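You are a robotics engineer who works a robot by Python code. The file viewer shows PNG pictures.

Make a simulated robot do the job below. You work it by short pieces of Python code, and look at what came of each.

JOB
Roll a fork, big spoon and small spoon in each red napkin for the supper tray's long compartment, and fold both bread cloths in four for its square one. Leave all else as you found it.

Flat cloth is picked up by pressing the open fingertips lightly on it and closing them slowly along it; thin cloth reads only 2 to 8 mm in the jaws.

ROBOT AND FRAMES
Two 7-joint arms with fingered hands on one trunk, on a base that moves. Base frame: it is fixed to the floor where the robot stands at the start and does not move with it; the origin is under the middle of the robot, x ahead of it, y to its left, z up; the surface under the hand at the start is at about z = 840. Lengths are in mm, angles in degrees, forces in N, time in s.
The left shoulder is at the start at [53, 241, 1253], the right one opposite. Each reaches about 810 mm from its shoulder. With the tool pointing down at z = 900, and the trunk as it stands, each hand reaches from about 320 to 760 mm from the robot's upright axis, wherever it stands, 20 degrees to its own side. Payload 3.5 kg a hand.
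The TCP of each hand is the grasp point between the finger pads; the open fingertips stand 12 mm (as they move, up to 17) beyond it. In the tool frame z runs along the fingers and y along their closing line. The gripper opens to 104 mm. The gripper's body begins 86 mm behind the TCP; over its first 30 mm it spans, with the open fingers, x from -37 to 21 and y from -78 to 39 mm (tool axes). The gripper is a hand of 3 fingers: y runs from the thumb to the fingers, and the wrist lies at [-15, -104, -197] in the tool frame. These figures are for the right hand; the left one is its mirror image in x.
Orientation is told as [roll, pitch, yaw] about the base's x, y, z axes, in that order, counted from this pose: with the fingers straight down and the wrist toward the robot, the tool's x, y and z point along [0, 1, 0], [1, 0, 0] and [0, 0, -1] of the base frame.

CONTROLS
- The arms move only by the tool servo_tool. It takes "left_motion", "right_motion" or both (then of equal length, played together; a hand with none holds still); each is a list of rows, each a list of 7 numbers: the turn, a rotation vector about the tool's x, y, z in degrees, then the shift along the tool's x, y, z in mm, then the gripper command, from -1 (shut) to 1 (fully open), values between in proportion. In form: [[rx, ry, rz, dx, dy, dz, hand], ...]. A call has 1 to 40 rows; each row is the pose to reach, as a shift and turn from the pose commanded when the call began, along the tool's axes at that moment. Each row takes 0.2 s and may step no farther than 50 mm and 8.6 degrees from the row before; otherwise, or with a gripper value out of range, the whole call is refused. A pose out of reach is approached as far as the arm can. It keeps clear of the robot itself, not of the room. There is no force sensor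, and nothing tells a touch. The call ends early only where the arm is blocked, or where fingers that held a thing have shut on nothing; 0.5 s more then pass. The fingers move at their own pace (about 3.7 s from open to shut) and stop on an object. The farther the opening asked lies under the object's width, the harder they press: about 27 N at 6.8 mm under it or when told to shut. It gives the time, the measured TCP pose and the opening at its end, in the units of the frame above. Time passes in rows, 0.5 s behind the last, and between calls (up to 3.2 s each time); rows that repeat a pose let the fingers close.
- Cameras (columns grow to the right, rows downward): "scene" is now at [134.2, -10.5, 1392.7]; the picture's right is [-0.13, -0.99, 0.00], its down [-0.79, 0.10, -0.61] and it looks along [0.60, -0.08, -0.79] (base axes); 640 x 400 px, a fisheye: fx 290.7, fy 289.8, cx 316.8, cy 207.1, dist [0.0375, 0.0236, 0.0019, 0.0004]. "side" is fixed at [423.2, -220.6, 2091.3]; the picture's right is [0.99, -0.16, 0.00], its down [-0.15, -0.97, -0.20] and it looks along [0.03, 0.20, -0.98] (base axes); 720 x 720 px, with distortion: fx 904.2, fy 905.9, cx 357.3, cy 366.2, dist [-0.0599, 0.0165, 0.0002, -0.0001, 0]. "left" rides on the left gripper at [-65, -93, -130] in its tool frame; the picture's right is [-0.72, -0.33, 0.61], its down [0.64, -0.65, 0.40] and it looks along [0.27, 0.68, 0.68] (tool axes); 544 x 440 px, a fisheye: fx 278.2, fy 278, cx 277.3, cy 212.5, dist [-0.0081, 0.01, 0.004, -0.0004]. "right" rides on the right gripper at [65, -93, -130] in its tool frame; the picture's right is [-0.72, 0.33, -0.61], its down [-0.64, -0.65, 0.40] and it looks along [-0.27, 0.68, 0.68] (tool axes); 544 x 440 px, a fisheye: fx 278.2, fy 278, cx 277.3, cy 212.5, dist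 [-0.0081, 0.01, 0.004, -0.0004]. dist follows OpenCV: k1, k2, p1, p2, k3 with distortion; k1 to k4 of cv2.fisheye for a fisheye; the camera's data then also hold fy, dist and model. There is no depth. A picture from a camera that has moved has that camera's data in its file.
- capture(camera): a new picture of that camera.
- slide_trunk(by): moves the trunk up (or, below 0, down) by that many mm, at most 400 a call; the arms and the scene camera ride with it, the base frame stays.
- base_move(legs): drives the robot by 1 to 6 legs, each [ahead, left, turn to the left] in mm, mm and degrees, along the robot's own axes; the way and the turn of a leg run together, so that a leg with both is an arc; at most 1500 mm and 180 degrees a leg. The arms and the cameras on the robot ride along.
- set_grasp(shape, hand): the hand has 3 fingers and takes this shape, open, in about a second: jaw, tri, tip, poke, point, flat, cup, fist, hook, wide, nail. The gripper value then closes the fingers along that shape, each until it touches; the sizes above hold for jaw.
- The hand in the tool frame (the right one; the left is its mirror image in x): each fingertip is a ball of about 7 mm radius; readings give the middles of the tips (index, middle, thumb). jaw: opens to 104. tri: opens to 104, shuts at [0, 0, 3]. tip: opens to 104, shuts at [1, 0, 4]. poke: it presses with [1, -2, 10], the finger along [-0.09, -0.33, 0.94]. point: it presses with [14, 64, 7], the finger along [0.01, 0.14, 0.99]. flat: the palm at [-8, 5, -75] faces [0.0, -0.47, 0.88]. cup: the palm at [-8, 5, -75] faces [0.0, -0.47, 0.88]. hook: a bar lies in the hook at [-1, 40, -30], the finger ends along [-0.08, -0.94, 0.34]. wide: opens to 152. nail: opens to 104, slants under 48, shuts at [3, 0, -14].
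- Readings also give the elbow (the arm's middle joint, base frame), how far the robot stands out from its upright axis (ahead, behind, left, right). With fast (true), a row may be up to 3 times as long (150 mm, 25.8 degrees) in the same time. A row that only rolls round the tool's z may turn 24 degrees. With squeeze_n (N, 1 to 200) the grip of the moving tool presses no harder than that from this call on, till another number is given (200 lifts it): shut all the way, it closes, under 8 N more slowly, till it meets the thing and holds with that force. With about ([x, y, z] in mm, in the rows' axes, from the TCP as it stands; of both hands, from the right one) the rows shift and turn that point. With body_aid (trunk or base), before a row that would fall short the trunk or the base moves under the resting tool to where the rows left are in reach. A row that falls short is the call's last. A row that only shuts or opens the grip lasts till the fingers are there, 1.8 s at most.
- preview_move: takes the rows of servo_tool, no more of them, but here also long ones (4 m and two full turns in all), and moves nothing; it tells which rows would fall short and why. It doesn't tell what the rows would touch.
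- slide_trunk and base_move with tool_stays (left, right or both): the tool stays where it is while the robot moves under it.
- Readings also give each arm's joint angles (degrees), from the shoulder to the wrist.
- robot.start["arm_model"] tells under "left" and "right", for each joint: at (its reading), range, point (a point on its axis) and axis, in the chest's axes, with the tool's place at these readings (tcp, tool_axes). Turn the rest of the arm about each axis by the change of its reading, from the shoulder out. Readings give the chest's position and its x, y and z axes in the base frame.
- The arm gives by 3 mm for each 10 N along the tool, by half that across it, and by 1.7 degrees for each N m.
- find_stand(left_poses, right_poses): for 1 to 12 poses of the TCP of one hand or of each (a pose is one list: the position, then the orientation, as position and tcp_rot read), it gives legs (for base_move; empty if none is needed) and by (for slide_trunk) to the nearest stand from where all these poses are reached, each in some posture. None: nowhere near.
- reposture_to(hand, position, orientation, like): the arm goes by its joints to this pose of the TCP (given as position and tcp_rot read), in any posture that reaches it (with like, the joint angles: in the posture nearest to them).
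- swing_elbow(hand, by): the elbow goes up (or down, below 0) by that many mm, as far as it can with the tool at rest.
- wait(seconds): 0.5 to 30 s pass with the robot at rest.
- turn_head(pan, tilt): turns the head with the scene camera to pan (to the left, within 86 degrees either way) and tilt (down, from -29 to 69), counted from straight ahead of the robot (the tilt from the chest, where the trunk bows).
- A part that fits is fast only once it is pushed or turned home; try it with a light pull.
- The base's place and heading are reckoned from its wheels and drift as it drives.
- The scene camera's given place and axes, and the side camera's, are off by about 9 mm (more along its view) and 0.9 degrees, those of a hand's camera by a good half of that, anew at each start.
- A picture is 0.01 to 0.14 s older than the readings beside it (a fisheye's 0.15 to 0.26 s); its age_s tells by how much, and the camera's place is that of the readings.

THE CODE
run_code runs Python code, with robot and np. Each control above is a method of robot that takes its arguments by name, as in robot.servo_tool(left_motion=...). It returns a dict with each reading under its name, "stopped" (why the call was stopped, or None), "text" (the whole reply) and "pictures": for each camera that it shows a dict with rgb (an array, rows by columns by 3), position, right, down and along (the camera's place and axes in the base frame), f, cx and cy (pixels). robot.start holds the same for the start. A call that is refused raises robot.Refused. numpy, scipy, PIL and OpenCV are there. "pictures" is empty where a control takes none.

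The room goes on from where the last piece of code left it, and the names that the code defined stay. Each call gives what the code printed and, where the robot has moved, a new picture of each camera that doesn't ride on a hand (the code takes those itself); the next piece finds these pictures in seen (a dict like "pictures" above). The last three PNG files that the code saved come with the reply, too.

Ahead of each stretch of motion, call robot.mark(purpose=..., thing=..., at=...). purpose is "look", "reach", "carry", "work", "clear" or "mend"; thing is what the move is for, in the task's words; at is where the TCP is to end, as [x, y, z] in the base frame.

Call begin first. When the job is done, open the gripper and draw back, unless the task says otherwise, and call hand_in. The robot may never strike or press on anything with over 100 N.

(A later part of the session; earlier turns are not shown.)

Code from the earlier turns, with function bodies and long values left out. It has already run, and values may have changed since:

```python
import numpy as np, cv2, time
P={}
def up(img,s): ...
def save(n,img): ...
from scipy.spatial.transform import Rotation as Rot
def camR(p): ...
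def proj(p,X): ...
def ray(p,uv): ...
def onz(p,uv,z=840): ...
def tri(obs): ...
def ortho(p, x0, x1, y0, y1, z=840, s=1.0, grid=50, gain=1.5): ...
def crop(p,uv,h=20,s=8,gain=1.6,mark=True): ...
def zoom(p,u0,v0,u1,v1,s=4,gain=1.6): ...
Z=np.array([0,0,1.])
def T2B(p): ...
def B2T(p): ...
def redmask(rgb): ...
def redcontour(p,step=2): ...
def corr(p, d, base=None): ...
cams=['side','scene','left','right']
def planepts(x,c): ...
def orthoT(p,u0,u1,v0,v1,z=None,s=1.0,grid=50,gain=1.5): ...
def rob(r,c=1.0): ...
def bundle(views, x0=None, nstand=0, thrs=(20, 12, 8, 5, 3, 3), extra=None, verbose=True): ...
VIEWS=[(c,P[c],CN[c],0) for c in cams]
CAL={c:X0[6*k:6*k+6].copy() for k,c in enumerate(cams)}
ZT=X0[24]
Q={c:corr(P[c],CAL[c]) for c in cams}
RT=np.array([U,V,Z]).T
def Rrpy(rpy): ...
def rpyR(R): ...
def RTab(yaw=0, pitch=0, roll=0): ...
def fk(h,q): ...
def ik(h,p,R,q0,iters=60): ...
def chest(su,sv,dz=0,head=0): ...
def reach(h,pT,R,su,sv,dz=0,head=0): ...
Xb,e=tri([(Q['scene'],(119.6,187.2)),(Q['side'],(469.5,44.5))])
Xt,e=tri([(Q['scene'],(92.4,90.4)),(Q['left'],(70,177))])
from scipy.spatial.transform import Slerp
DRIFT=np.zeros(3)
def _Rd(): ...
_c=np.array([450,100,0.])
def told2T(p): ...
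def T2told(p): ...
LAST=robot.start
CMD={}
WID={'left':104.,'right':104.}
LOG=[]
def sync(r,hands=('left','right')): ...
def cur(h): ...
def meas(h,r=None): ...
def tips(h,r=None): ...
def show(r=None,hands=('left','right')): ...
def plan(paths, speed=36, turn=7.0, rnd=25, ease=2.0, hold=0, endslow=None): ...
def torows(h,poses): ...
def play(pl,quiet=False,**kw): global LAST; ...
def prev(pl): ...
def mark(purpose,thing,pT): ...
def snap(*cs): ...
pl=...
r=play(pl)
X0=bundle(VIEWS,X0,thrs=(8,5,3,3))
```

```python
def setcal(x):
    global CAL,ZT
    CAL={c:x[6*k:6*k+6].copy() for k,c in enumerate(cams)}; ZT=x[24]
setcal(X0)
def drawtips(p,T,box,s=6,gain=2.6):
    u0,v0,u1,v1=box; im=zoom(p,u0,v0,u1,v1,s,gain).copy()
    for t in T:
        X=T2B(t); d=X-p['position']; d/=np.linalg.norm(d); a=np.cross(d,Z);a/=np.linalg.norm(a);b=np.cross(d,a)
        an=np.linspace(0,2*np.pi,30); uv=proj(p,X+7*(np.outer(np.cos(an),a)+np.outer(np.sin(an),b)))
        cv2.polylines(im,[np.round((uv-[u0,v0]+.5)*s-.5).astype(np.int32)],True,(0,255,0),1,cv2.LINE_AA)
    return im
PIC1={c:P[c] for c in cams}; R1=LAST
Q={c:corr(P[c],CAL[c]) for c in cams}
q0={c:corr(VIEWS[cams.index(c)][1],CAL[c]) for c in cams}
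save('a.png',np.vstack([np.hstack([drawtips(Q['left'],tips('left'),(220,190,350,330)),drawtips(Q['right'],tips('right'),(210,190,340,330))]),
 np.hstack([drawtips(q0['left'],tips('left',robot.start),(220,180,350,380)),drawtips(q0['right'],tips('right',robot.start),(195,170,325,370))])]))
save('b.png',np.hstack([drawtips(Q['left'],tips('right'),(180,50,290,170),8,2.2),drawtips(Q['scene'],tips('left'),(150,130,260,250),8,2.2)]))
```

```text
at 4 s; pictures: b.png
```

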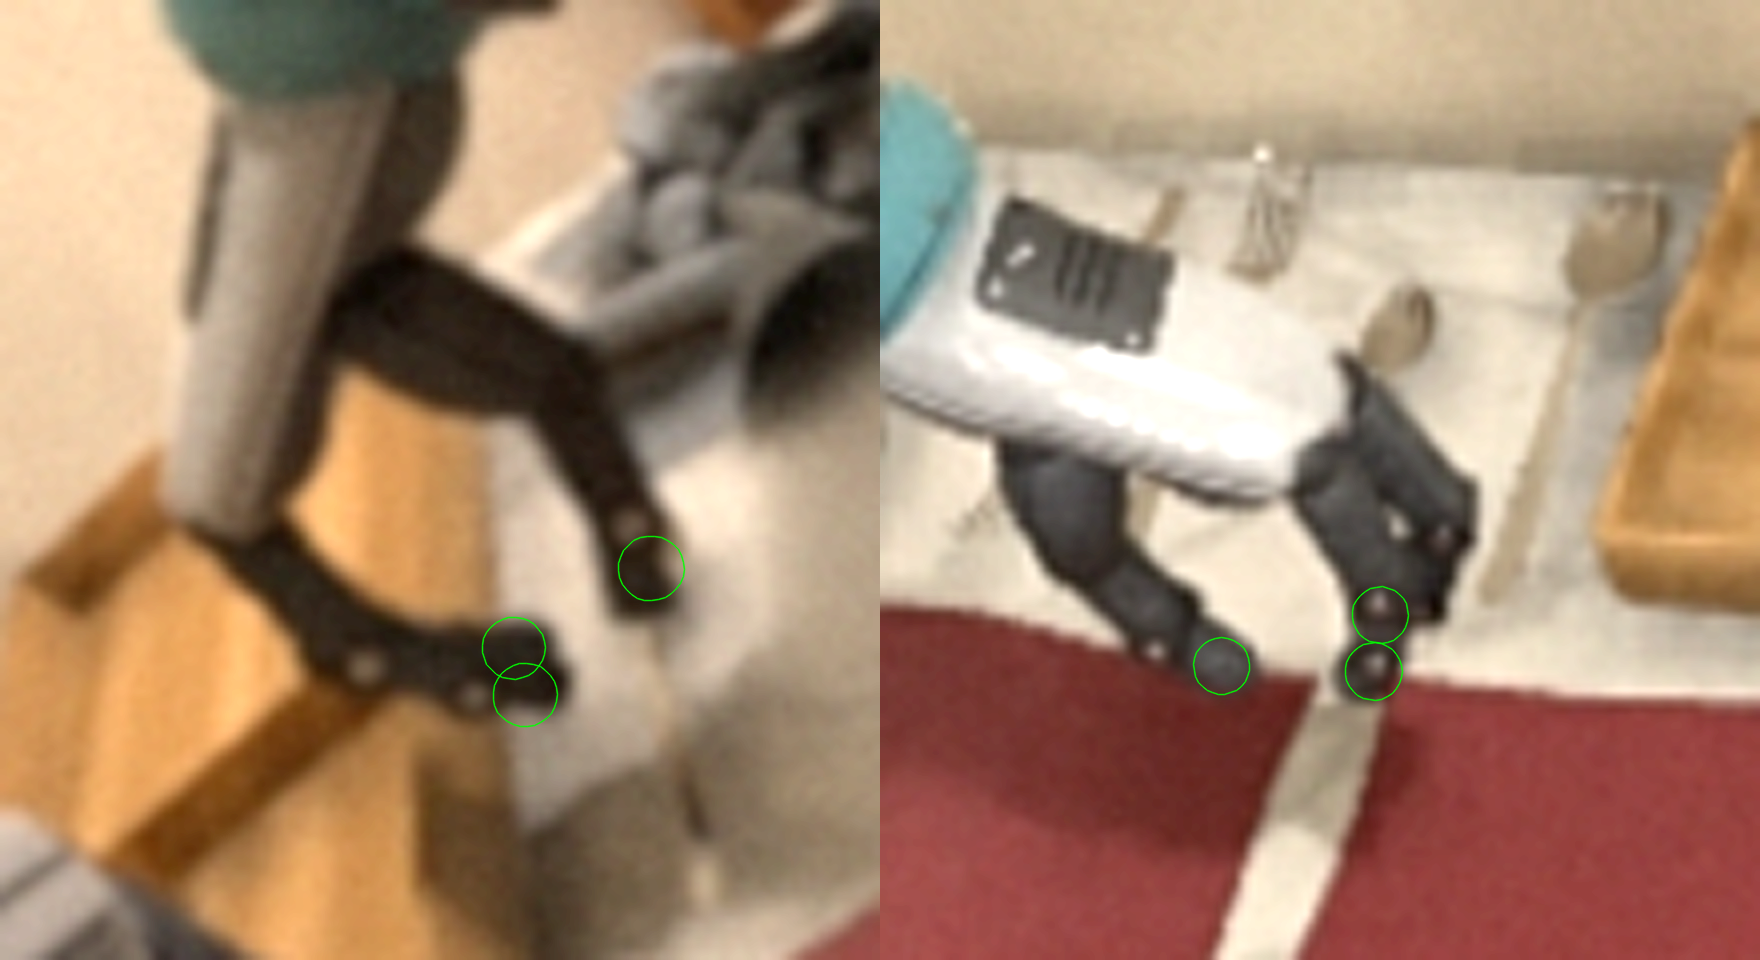

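View /workdir/runs/start0/a.png

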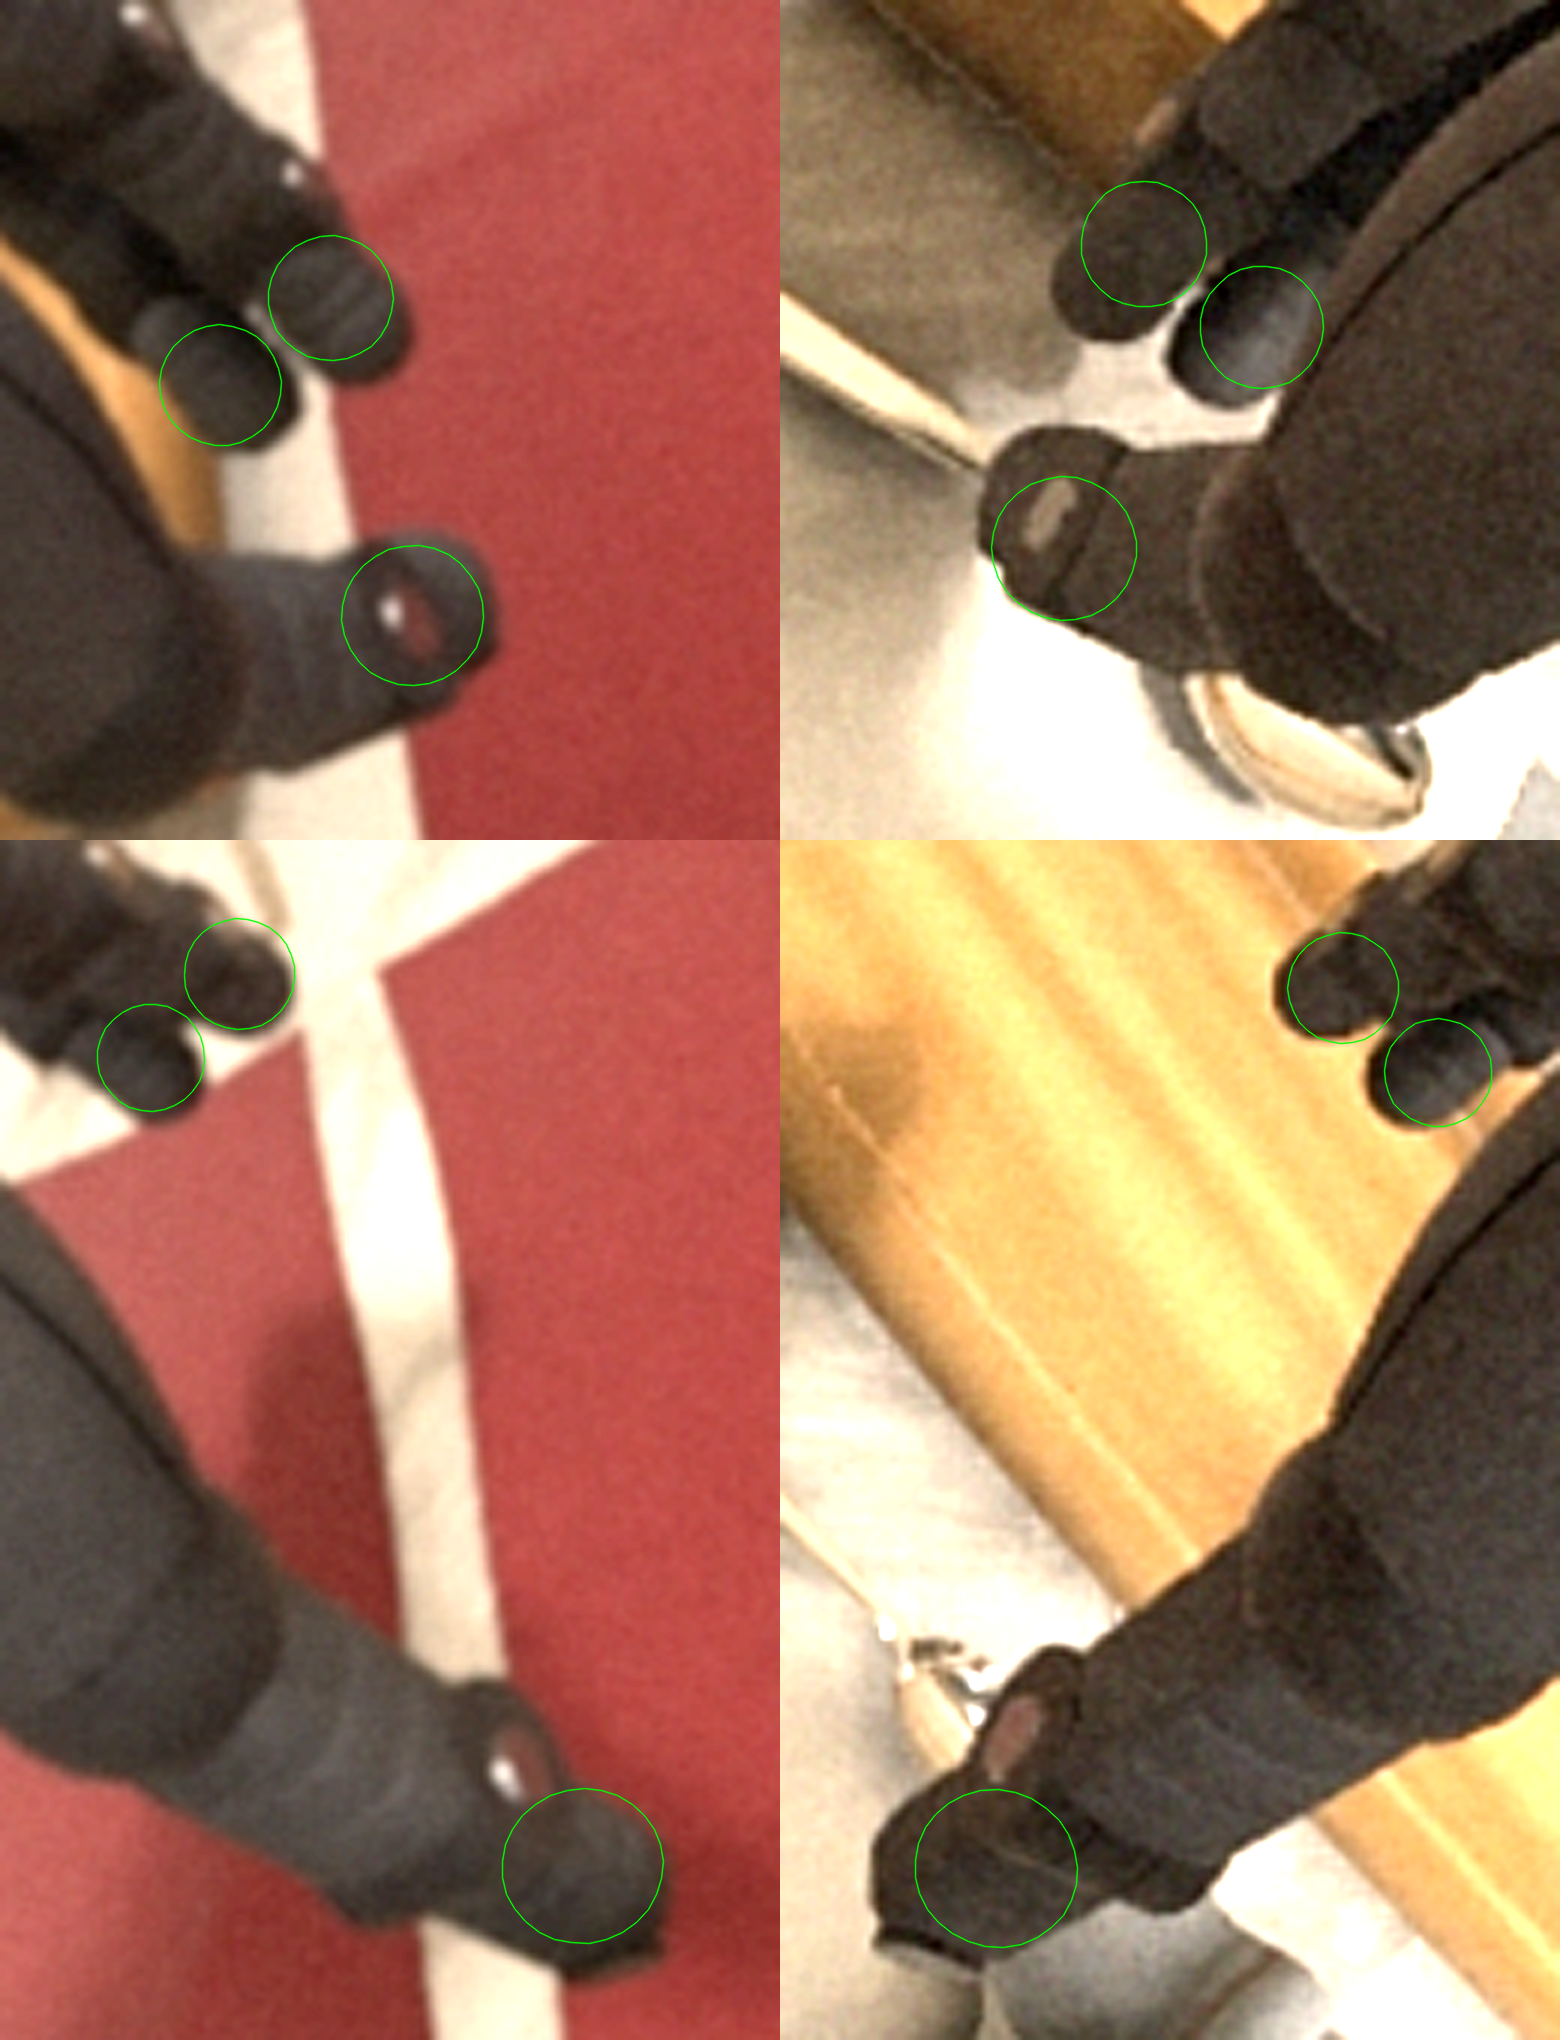

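```python
_n=[0]
def out(img):
    _n[0]+=1; save('p%03d.png'%_n[0],img)
def planeview(p,o,ex,ey,x0,x1,y0,y1,s=4,gain=2.0,grid=10):
    # o, ex, ey in table frame; picture right = ex, up = ey
    xs=np.arange(x0,x1,1/s);ys=np.arange(y1,y0,-1/s);Y,X=np.meshgrid(ys,xs,indexing='ij')
    Pn=T2B(np.asarray(o,float)+X[...,None]*np.asarray(ex,float)+Y[...,None]*np.asarray(ey,float))
    uv=proj(p,Pn).astype(np.float32);im=cv2.remap(p['rgb'],uv[...,0],uv[...,1],cv2.INTER_CUBIC)
    im=(255*np.clip(im/255.*gain,0,1)**0.8).astype(np.uint8).copy();ov=im.copy()
    for x in np.arange(np.ceil(x0/grid)*grid,x1,grid): c=int(round((x-x0)*s));cv2.line(ov,(c,0),(c,im.shape[0]),(0,255,255),1)
    for y in np.arange(np.ceil(y0/grid)*grid,y1,grid): r=int(round((y1-y)*s));cv2.line(ov,(0,r),(im.shape[1],r),(0,255,255),1)
    im=cv2.addWeighted(im,.8,ov,.2,0)
    for x in np.arange(np.ceil(x0/grid/2)*grid*2,x1,grid*2): cv2.putText(im,str(int(x)),(int((x-x0)*s)+2,12),0,.42,(255,255,0),1,cv2.LINE_AA)
    for y in np.arange(np.ceil(y0/grid/2)*grid*2,y1,grid*2): cv2.putText(im,str(int(y)),(2,int((y1-y)*s)-2),0,.42,(255,255,0),1,cv2.LINE_AA)
    return im
out(planeview(Q['left'],meas('right')[0],[1,0,0],[0,0,1],-120,90,-50,170,s=4))
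out(np.vstack([orthoT(Q[c],460,570,-130,60,z=z,s=5,gain=1.7,grid=10) for c,z in [('right',ZT),('right',ZT+8),('side',ZT+8)]]))
```

```text
at 4 s; pictures: p001.png, p002.png
```

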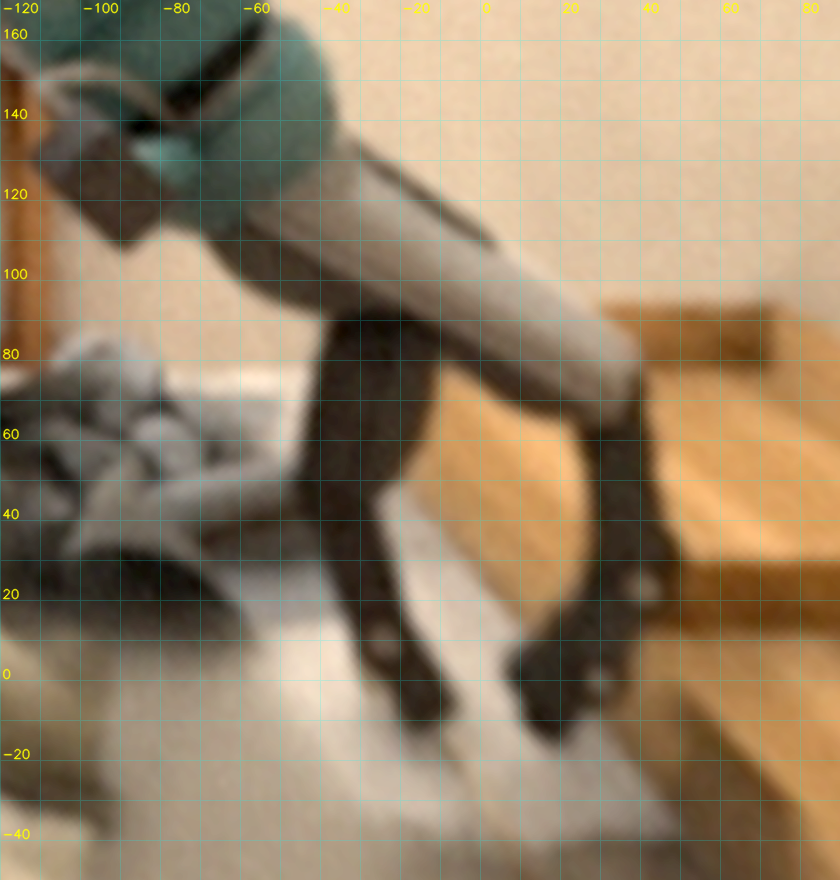

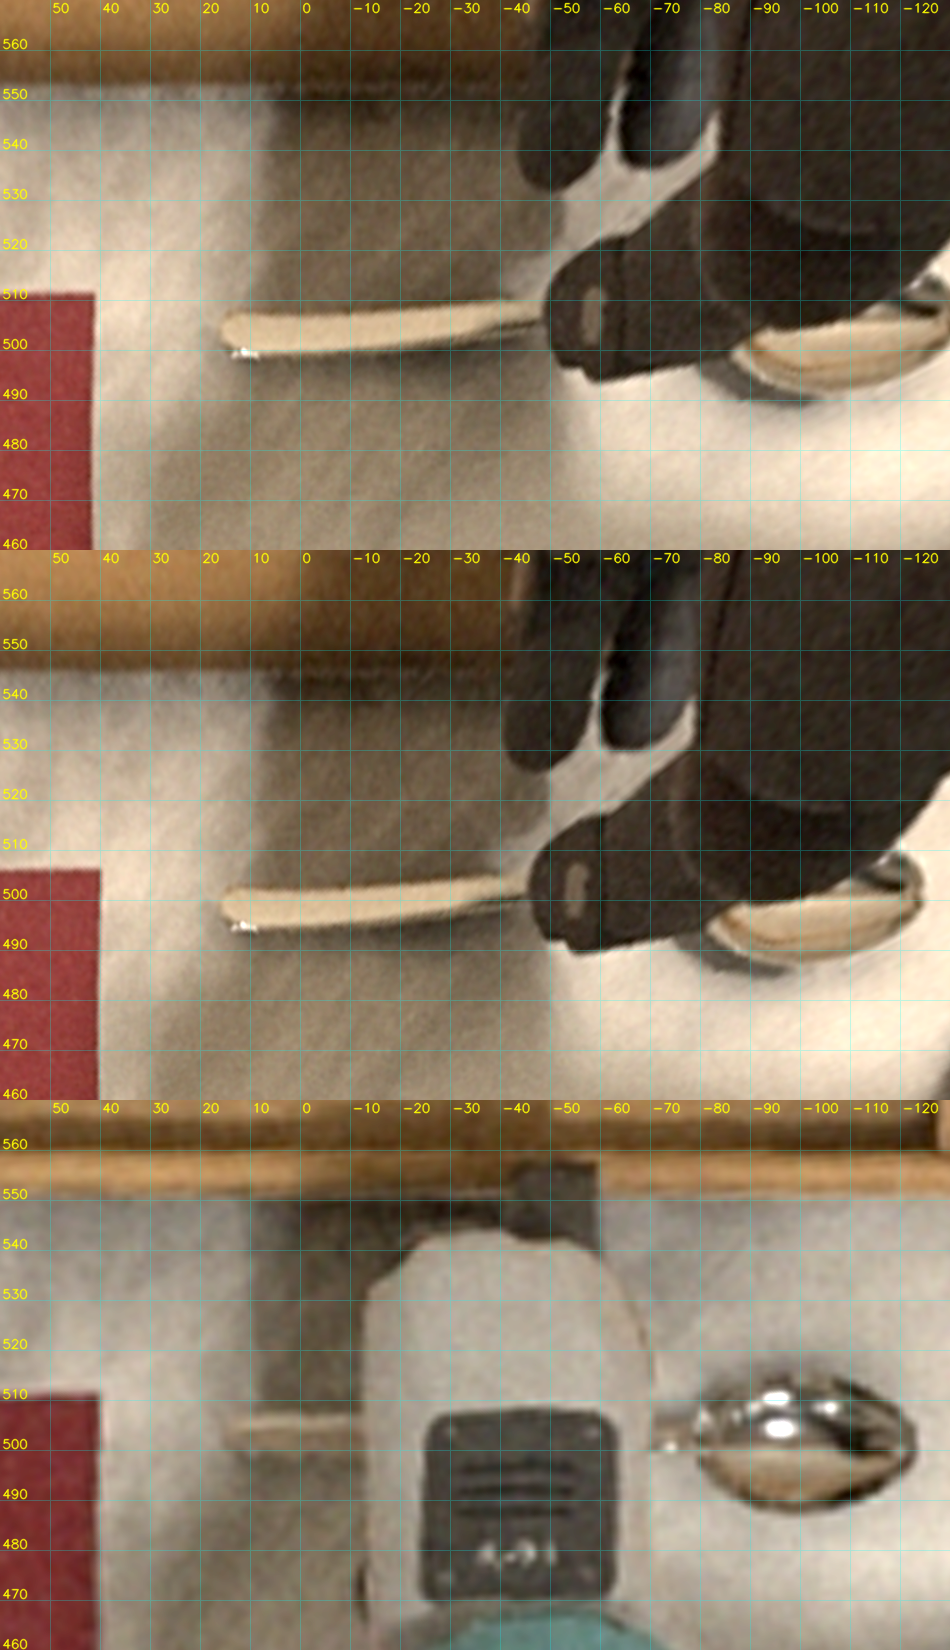

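```python
mark('reach','small spoon',[501,-55,850.5])
pl=plan({'right':[([501,-55,866],RTab(0,-8),20),([501,-55,850.5],None,20)]},speed=[10,5],turn=3,ease=1.5)
r=play(pl); print(tips('right'))
snap('left','right')
out(np.hstack([drawtips(Q['right'],tips('right'),(170,170,350,340),5),drawtips(Q['left'],tips('right'),(195,70,307,176),8,2.2)[:848].repeat(1,0)[np.r_[0:848,847,847]]]))
```

```text
right T [500.5 -54.3 854.6] err [-0.5  0.7  4.1] rot err 0.1 w 19.8 tips [[6.7, 16.8, 3.9], [-11.3, 17.2, 3.9], [-0.3, -17.1, 3.1]] q [44, 39, -73, 112, 3, -83, 86] elbow [ 313. -343. 1063.]
t 6.2
[[517.71779171 -47.59768674 853.08764841]
 [518.11827119 -65.59765932 853.11220748]
 [484.03806619 -54.59907234 849.14979513]]
at 6 s; pictures: scene, side, p003.png
```

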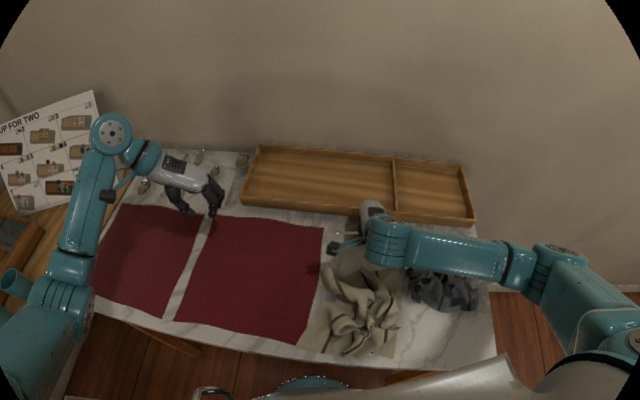

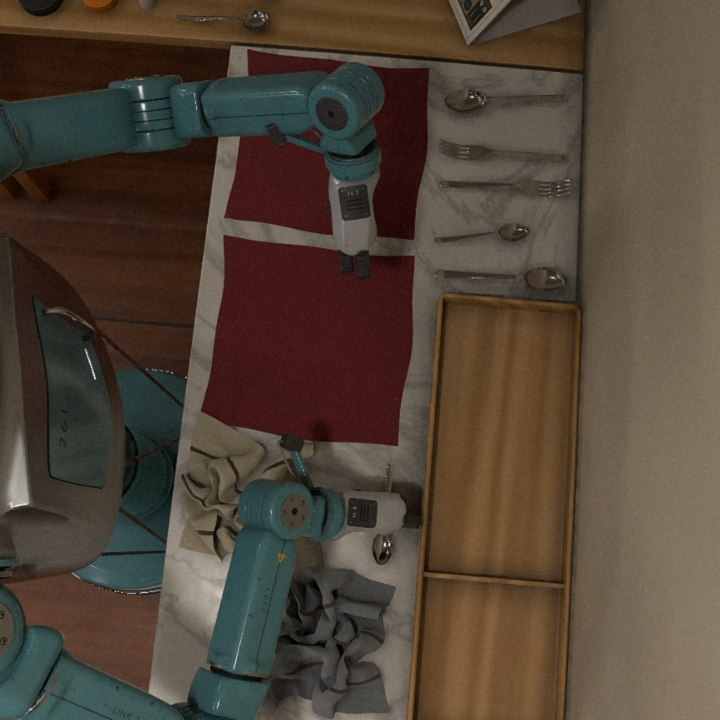

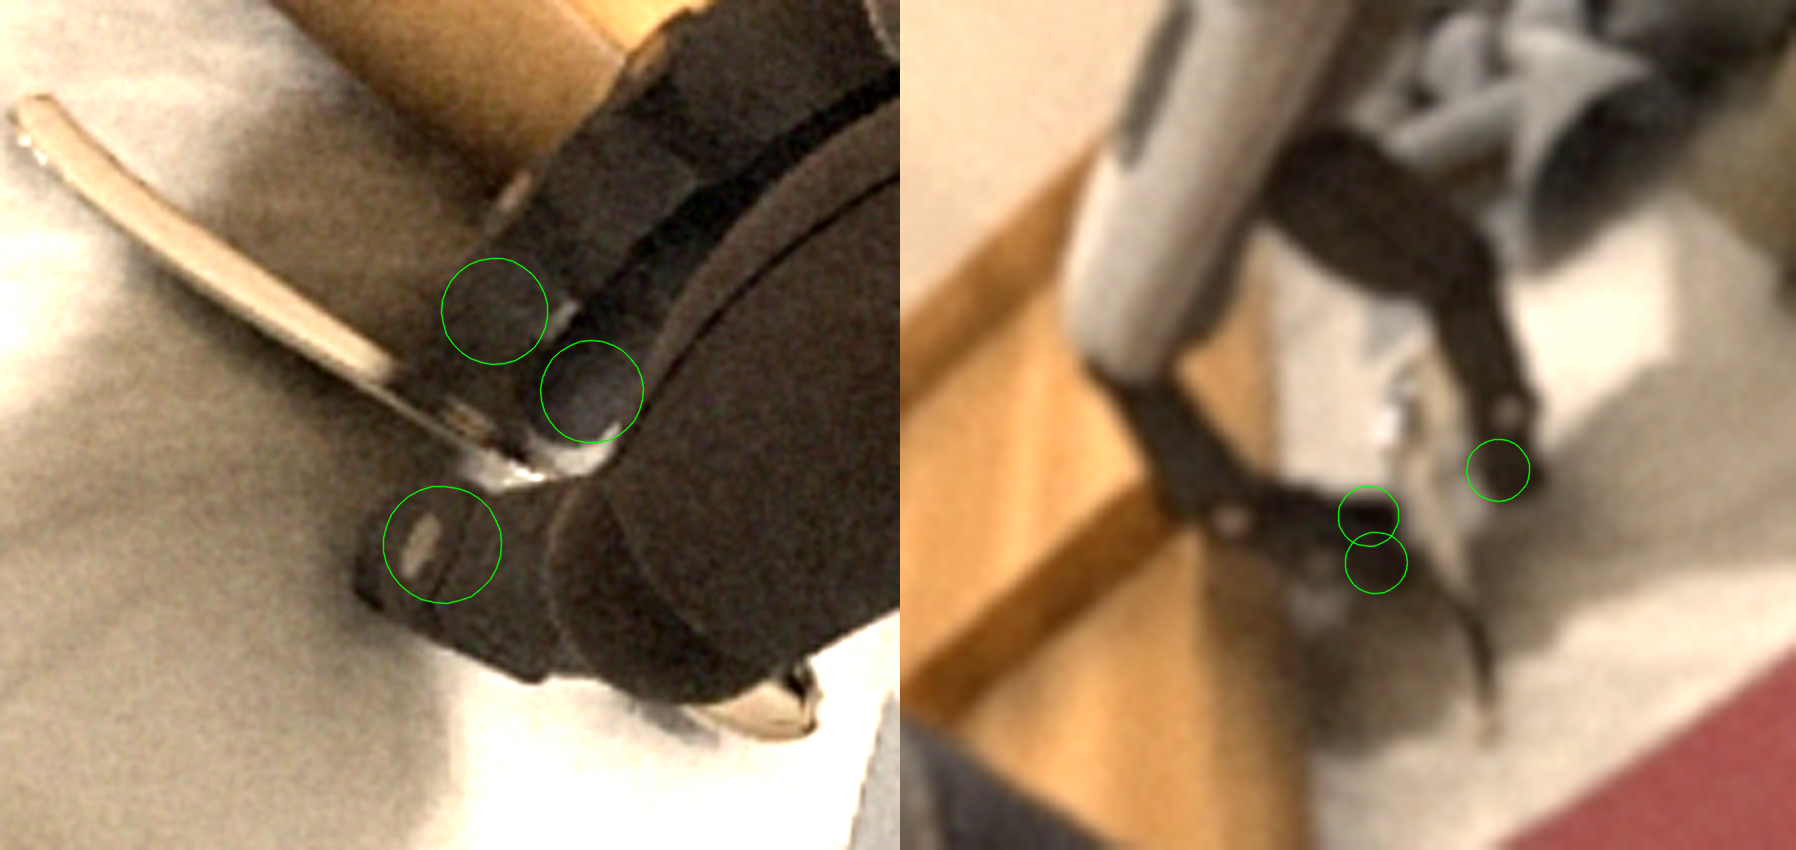

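```python
snap('side','scene')
out(np.vstack([orthoT(Q[c],460,570,-130,60,z=z,s=5,gain=1.9,grid=10) for c,z in [('right',ZT+2),('side',ZT+8),('left',ZT+8)]]))
out(planeview(Q['left'],meas('right')[0],[1,0,0],[0,0,1],-70,90,-50,90,s=6,gain=2.6))
```

```text
at 6 s; pictures: p004.png, p005.png
```

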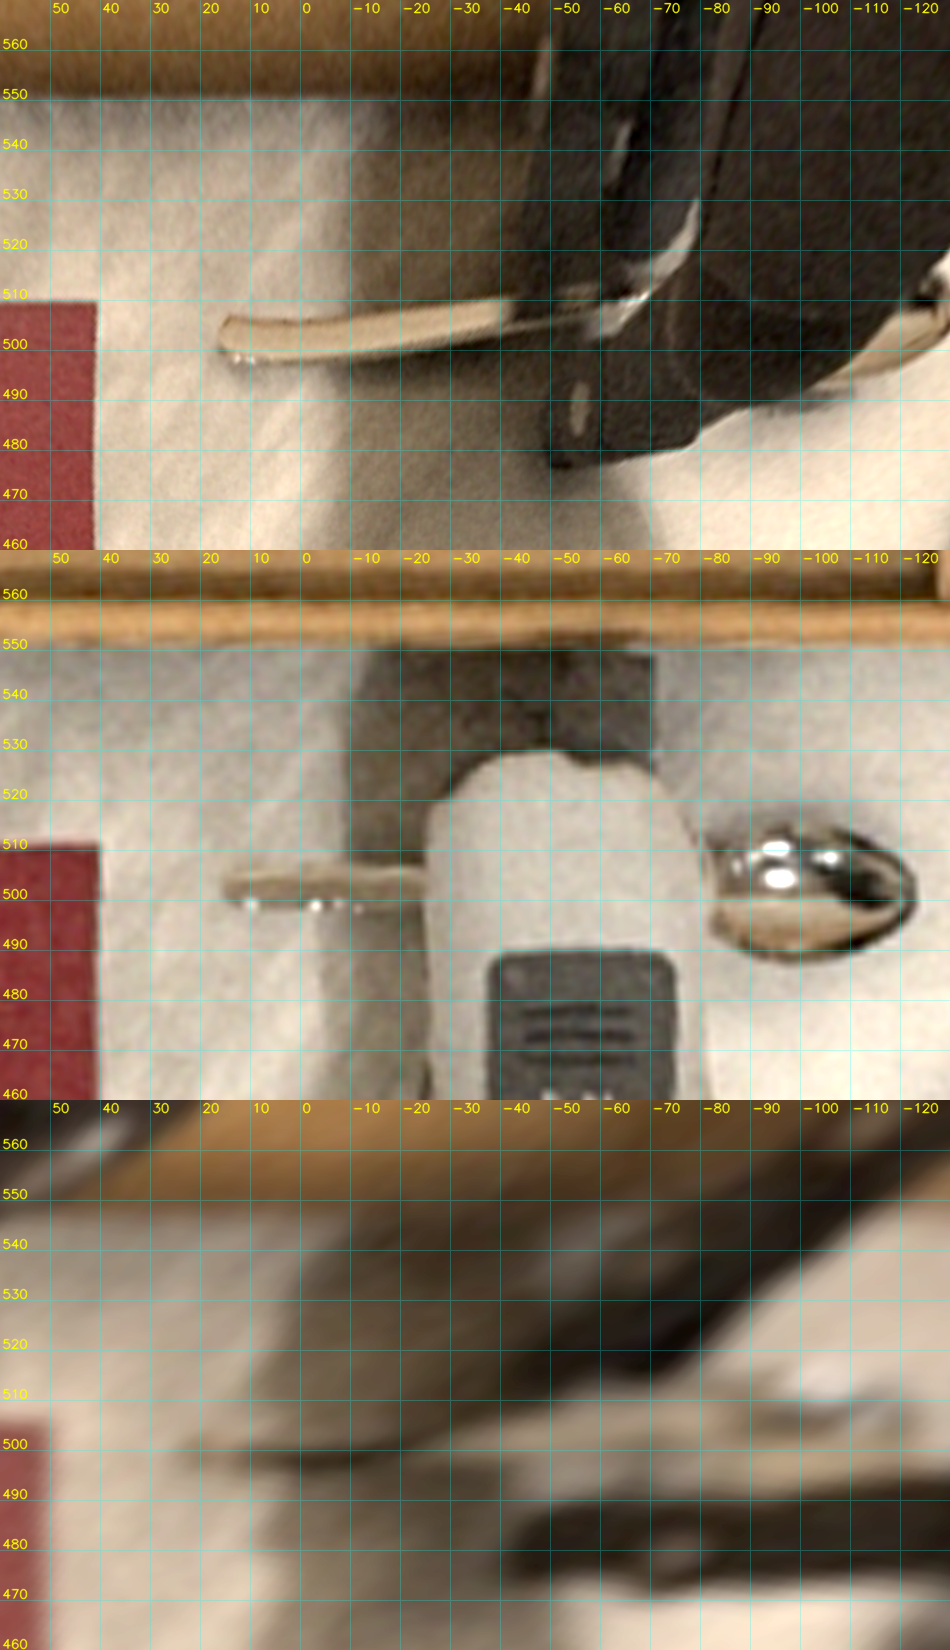

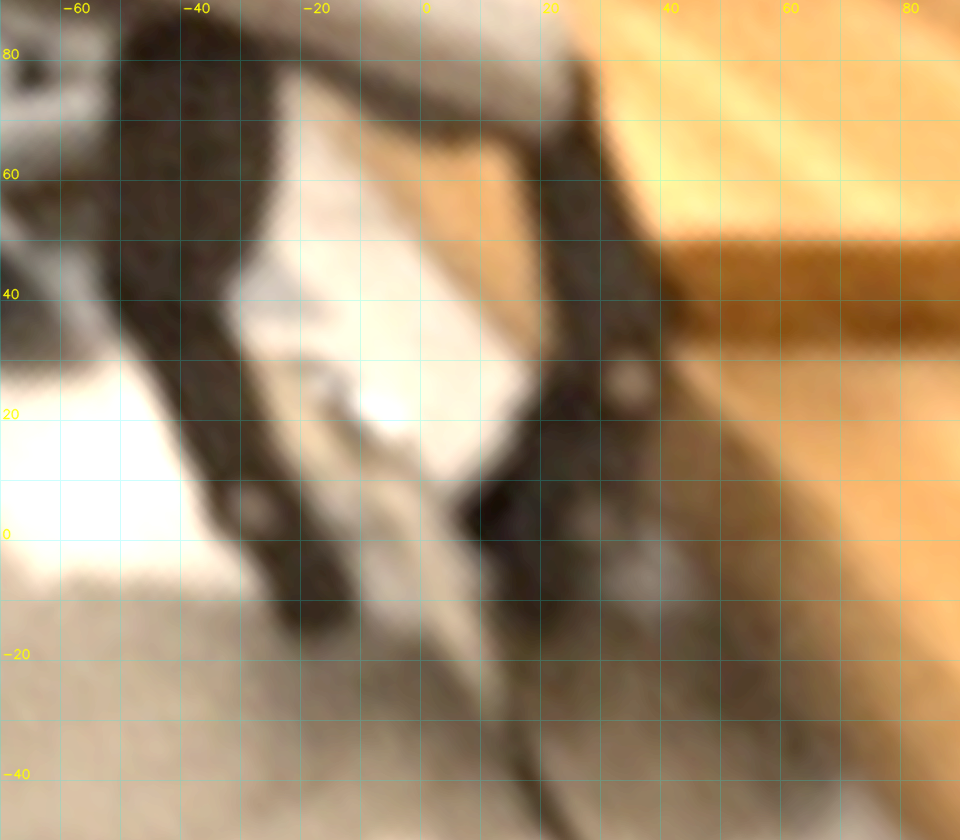

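```python
mark('reach','small spoon',[502,-55,854])
pl=plan({'right':[([502,-55,854],RTab(0,-2.5),12),(None,None,0)]},speed=3,turn=3,ease=1,hold=3)
r=play(pl,squeeze_n=8); print(tips('right'))
mark('carry','small spoon',[495,-50,895])
pl=plan({'right':[([500,-55,868],None,0),([495,-50,895],RTab(0,0),0)]},speed=[8,15],ease=1.5)
r=play(pl)
snap('left','right')
out(np.hstack([zoom(Q['right'],140,150,360,350,4,2.2),zoom(Q['left'],180,60,300,160,8,2.2)]))
```

```text
right T [501.5 -55.  854.8] err [-0.5  0.   0.8] rot err 0.1 w 8.7 tips [[6.2, 8.5, 2.6], [-10.8, 11.0, 3.6], [1.5, -6.3, 1.0]] q [46, 39, -71, 111, 11, -83, 83] elbow [ 319. -341. 1069.]
t 8.6
[[510.13400752 -48.75597494 852.58405411]
 [512.70620523 -65.74974027 851.66441354]
 [495.28689127 -53.4846806  853.52876666]]
STOPPED: stopped in row 6 (right hand): the held thing left the tool; the commanded pose is now the measured one
right T [495.1 -50.  895.2] err [ 0.1 -0.   0.2] rot err 0.2 w 0.0 tips [[5.9, 4.8, 3.8], [-11.0, 5.5, 3.2], [-0.3, -5.1, 3.4]] q [49, 39, -67, 116, 18, -90, 80] elbow [ 329. -337. 1079.]
t 10.2
t: 10.2
left_position: [480.1, 160.3, 980.2]
left_tcp_rot: [-0.1, 0.2, -89.7]
left_width: 25.1
left_shape: jaw
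left_fingertips: [[-6.1, 20.3, 4.3], [11.0, 20.6, 3.7], [0.4, -21.6, 3.7]]
left_joint angles: [46.2, 23.5, -22.3, 90.5, 71.3, -100.8, -53.5]
left_elbow: [257.0, 350.9, 1059.0]
right_position: [466.8, -172.4, 895.2]
right_tcp_rot: [-0.1, -0.1, -14.4]
right_width: 0.0
right_shape: jaw
right_fingertips: [[5.9, 4.8, 3.8], [-11.0, 5.5, 3.2], [-0.3, -5.1, 3.4]]
right_joint angles: [48.9, 38.9, -67.4, 115.8, 18.0, -90.2, 80.0]
right_elbow: [234.0, -409.0, 1079.0]
right joints allow a turn ab
at 10 s; pictures: scene, side, p006.png
```

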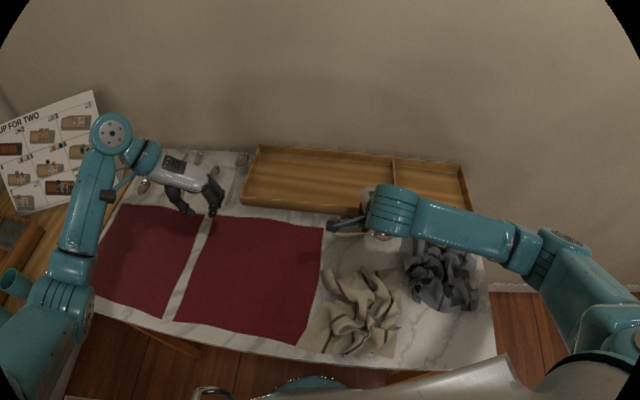

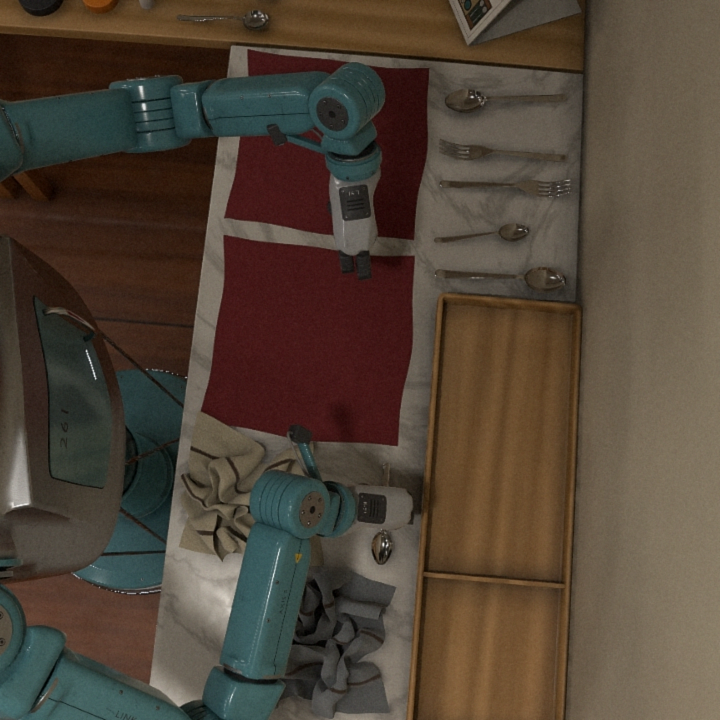

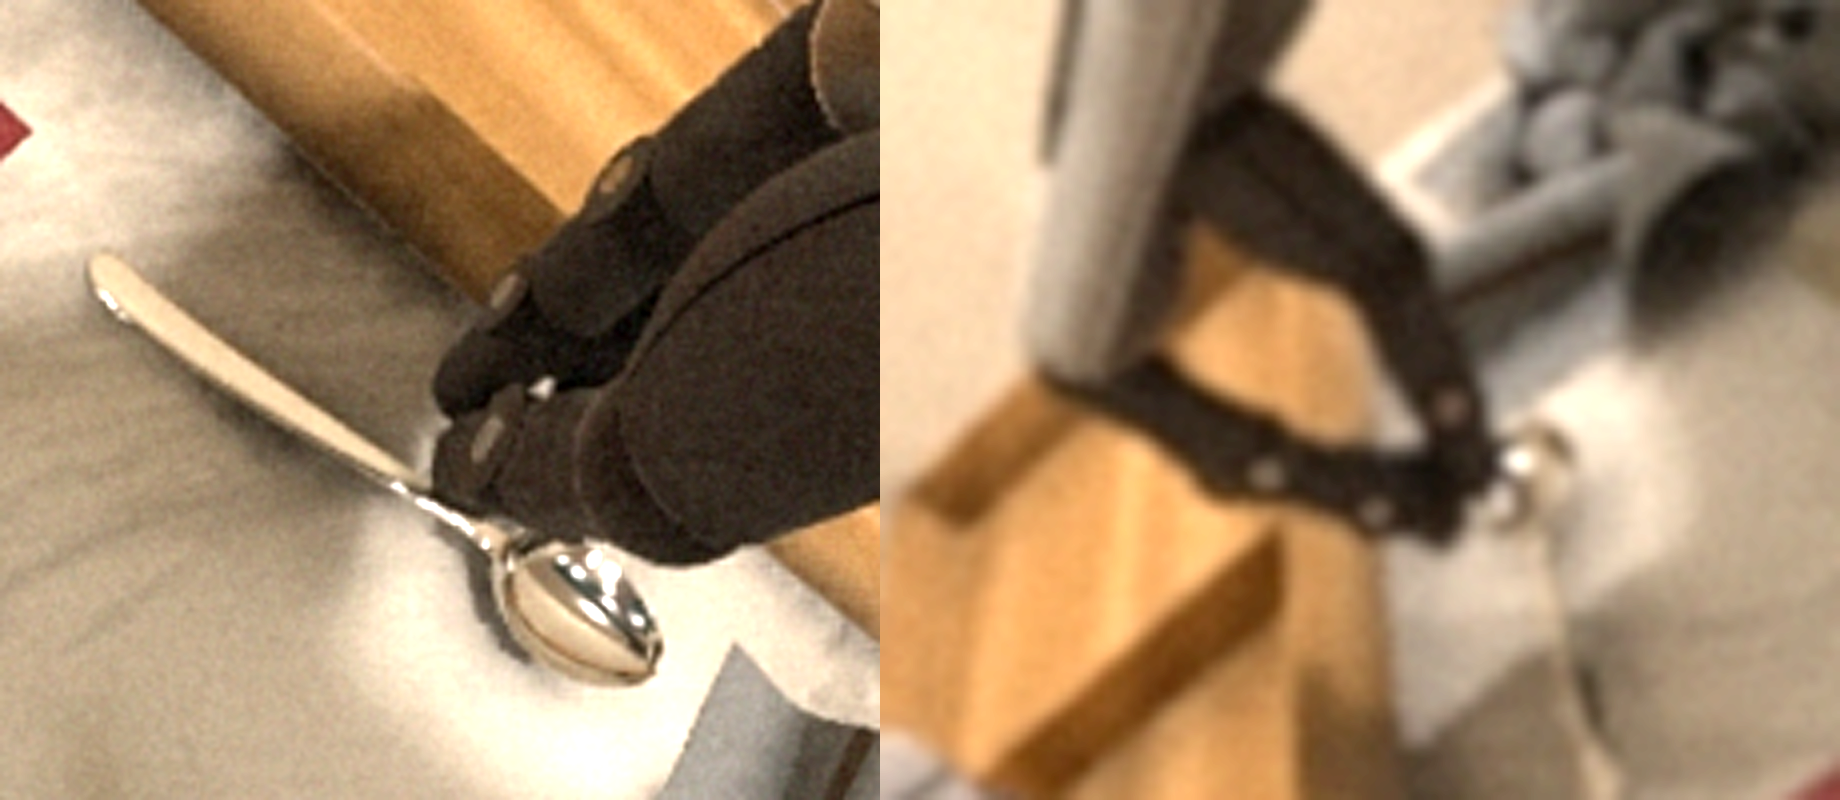

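```python
snap('side','scene')
VIEWS.append(('right',P['right'],redcontour(P['right']),0))
TIPOBS=[]
def extra(x,cp): return np.array([(x[24]-840.5)/1.0])
X0=bundle(VIEWS,X0,thrs=(5,3),extra=extra); setcal(X0)
Q={c:corr(P[c],CAL[c]) for c in cams}
out(np.vstack([orthoT(Q[c],470,540,-135,45,z=z,s=8,gain=1.7,grid=10) for c,z in [('right',840),('side',847)]]))
print(B2T(Q['right']['position']))
```

```text
5046 rms px 0.3274309504650762 zt 840.2469816072753 stands []
[[ -0.09   0.3    0.09  -0.77   0.18  -9.37]
 [  0.32   0.38  -0.29   8.15  -8.51 -18.6 ]
 [ -0.38   0.04  -0.02   3.26  -2.09  -1.  ]
 [  0.39   0.31  -0.52   0.76   7.86   0.59]]
[0.14 0.16 0.17 3.76 3.13 5.01 0.1  0.13 0.14 1.42 1.4  2.48 0.11 0.09
 0.12 0.8  0.56 1.19 0.08 0.04 0.15 1.28 0.74 0.86 0.94]
[ 396.67589117   10.38977136 1022.68102186]
at 10 s; pictures: p007.png
```

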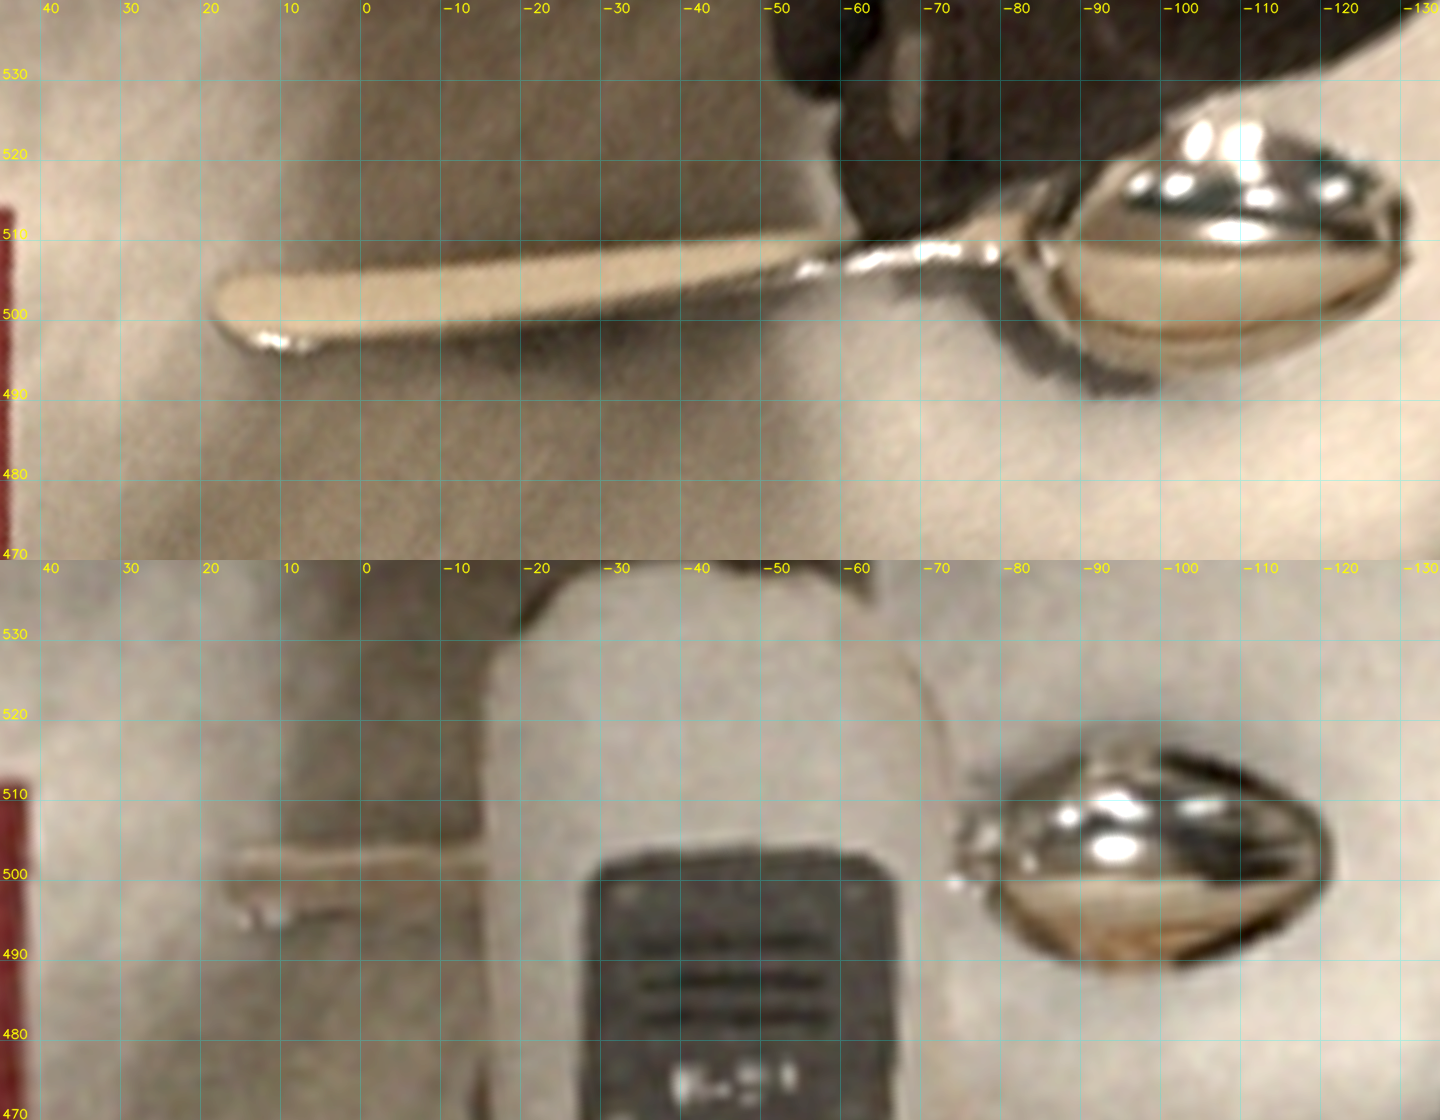

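```python
old=P['right']
snap('left','right')
print(np.abs(cv2.GaussianBlur(old['rgb'],(0,0),1).astype(int)-cv2.GaussianBlur(P['right']['rgb'],(0,0),1)).max(), old['position'],P['right']['position'])
VIEWS=VIEWS[:4]+[VIEWS[6],('left',P['left'],redcontour(P['left']),0),('right',P['right'],redcontour(P['right']),0),('side',P['side'],redcontour(P['side']),0)]
X0=bundle(VIEWS,X0,thrs=(5,3,3),extra=extra); setcal(X0)
Q={c:corr(P[c],CAL[c]) for c in cams}
out(np.vstack([orthoT(Q[c],470,540,-135,45,z=z,s=8,gain=1.7,grid=10) for c,z in [('right',840),('side',847)]]))
out(np.hstack([drawtips(Q['right'],tips('right'),(210,190,340,330)),drawtips(Q['left'],tips('left'),(220,190,350,330))]))
print(B2T(Q['right']['position']))
```

```text
7 [ 392.4  -84.8 1025.8] [ 392.4  -84.8 1025.8]
6543 rms px 0.17259114142865672 zt 840.8496207467965 stands []
[[-1.000e-02  4.700e-01  2.500e-01 -4.810e+00  1.820e+00 -6.980e+00]
 [ 2.100e-01  4.200e-01 -1.100e-01  7.720e+00 -9.220e+00 -1.775e+01]
 [-3.300e-01  1.000e-01  1.300e-01  2.810e+00 -2.180e+00 -6.200e-01]
 [ 8.300e-01  3.900e-01 -1.200e-01 -1.640e+00  1.129e+01  2.400e+00]]
[0.11 0.14 0.17 3.16 2.44 4.94 0.08 0.12 0.14 1.31 1.16 2.44 0.11 0.08
 0.12 0.77 0.54 1.18 0.08 0.04 0.14 1.28 0.73 0.83 0.94]
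[ 394.91045827    9.42945161 1018.58951117]
at 10 s; pictures: p008.png, p009.png
```

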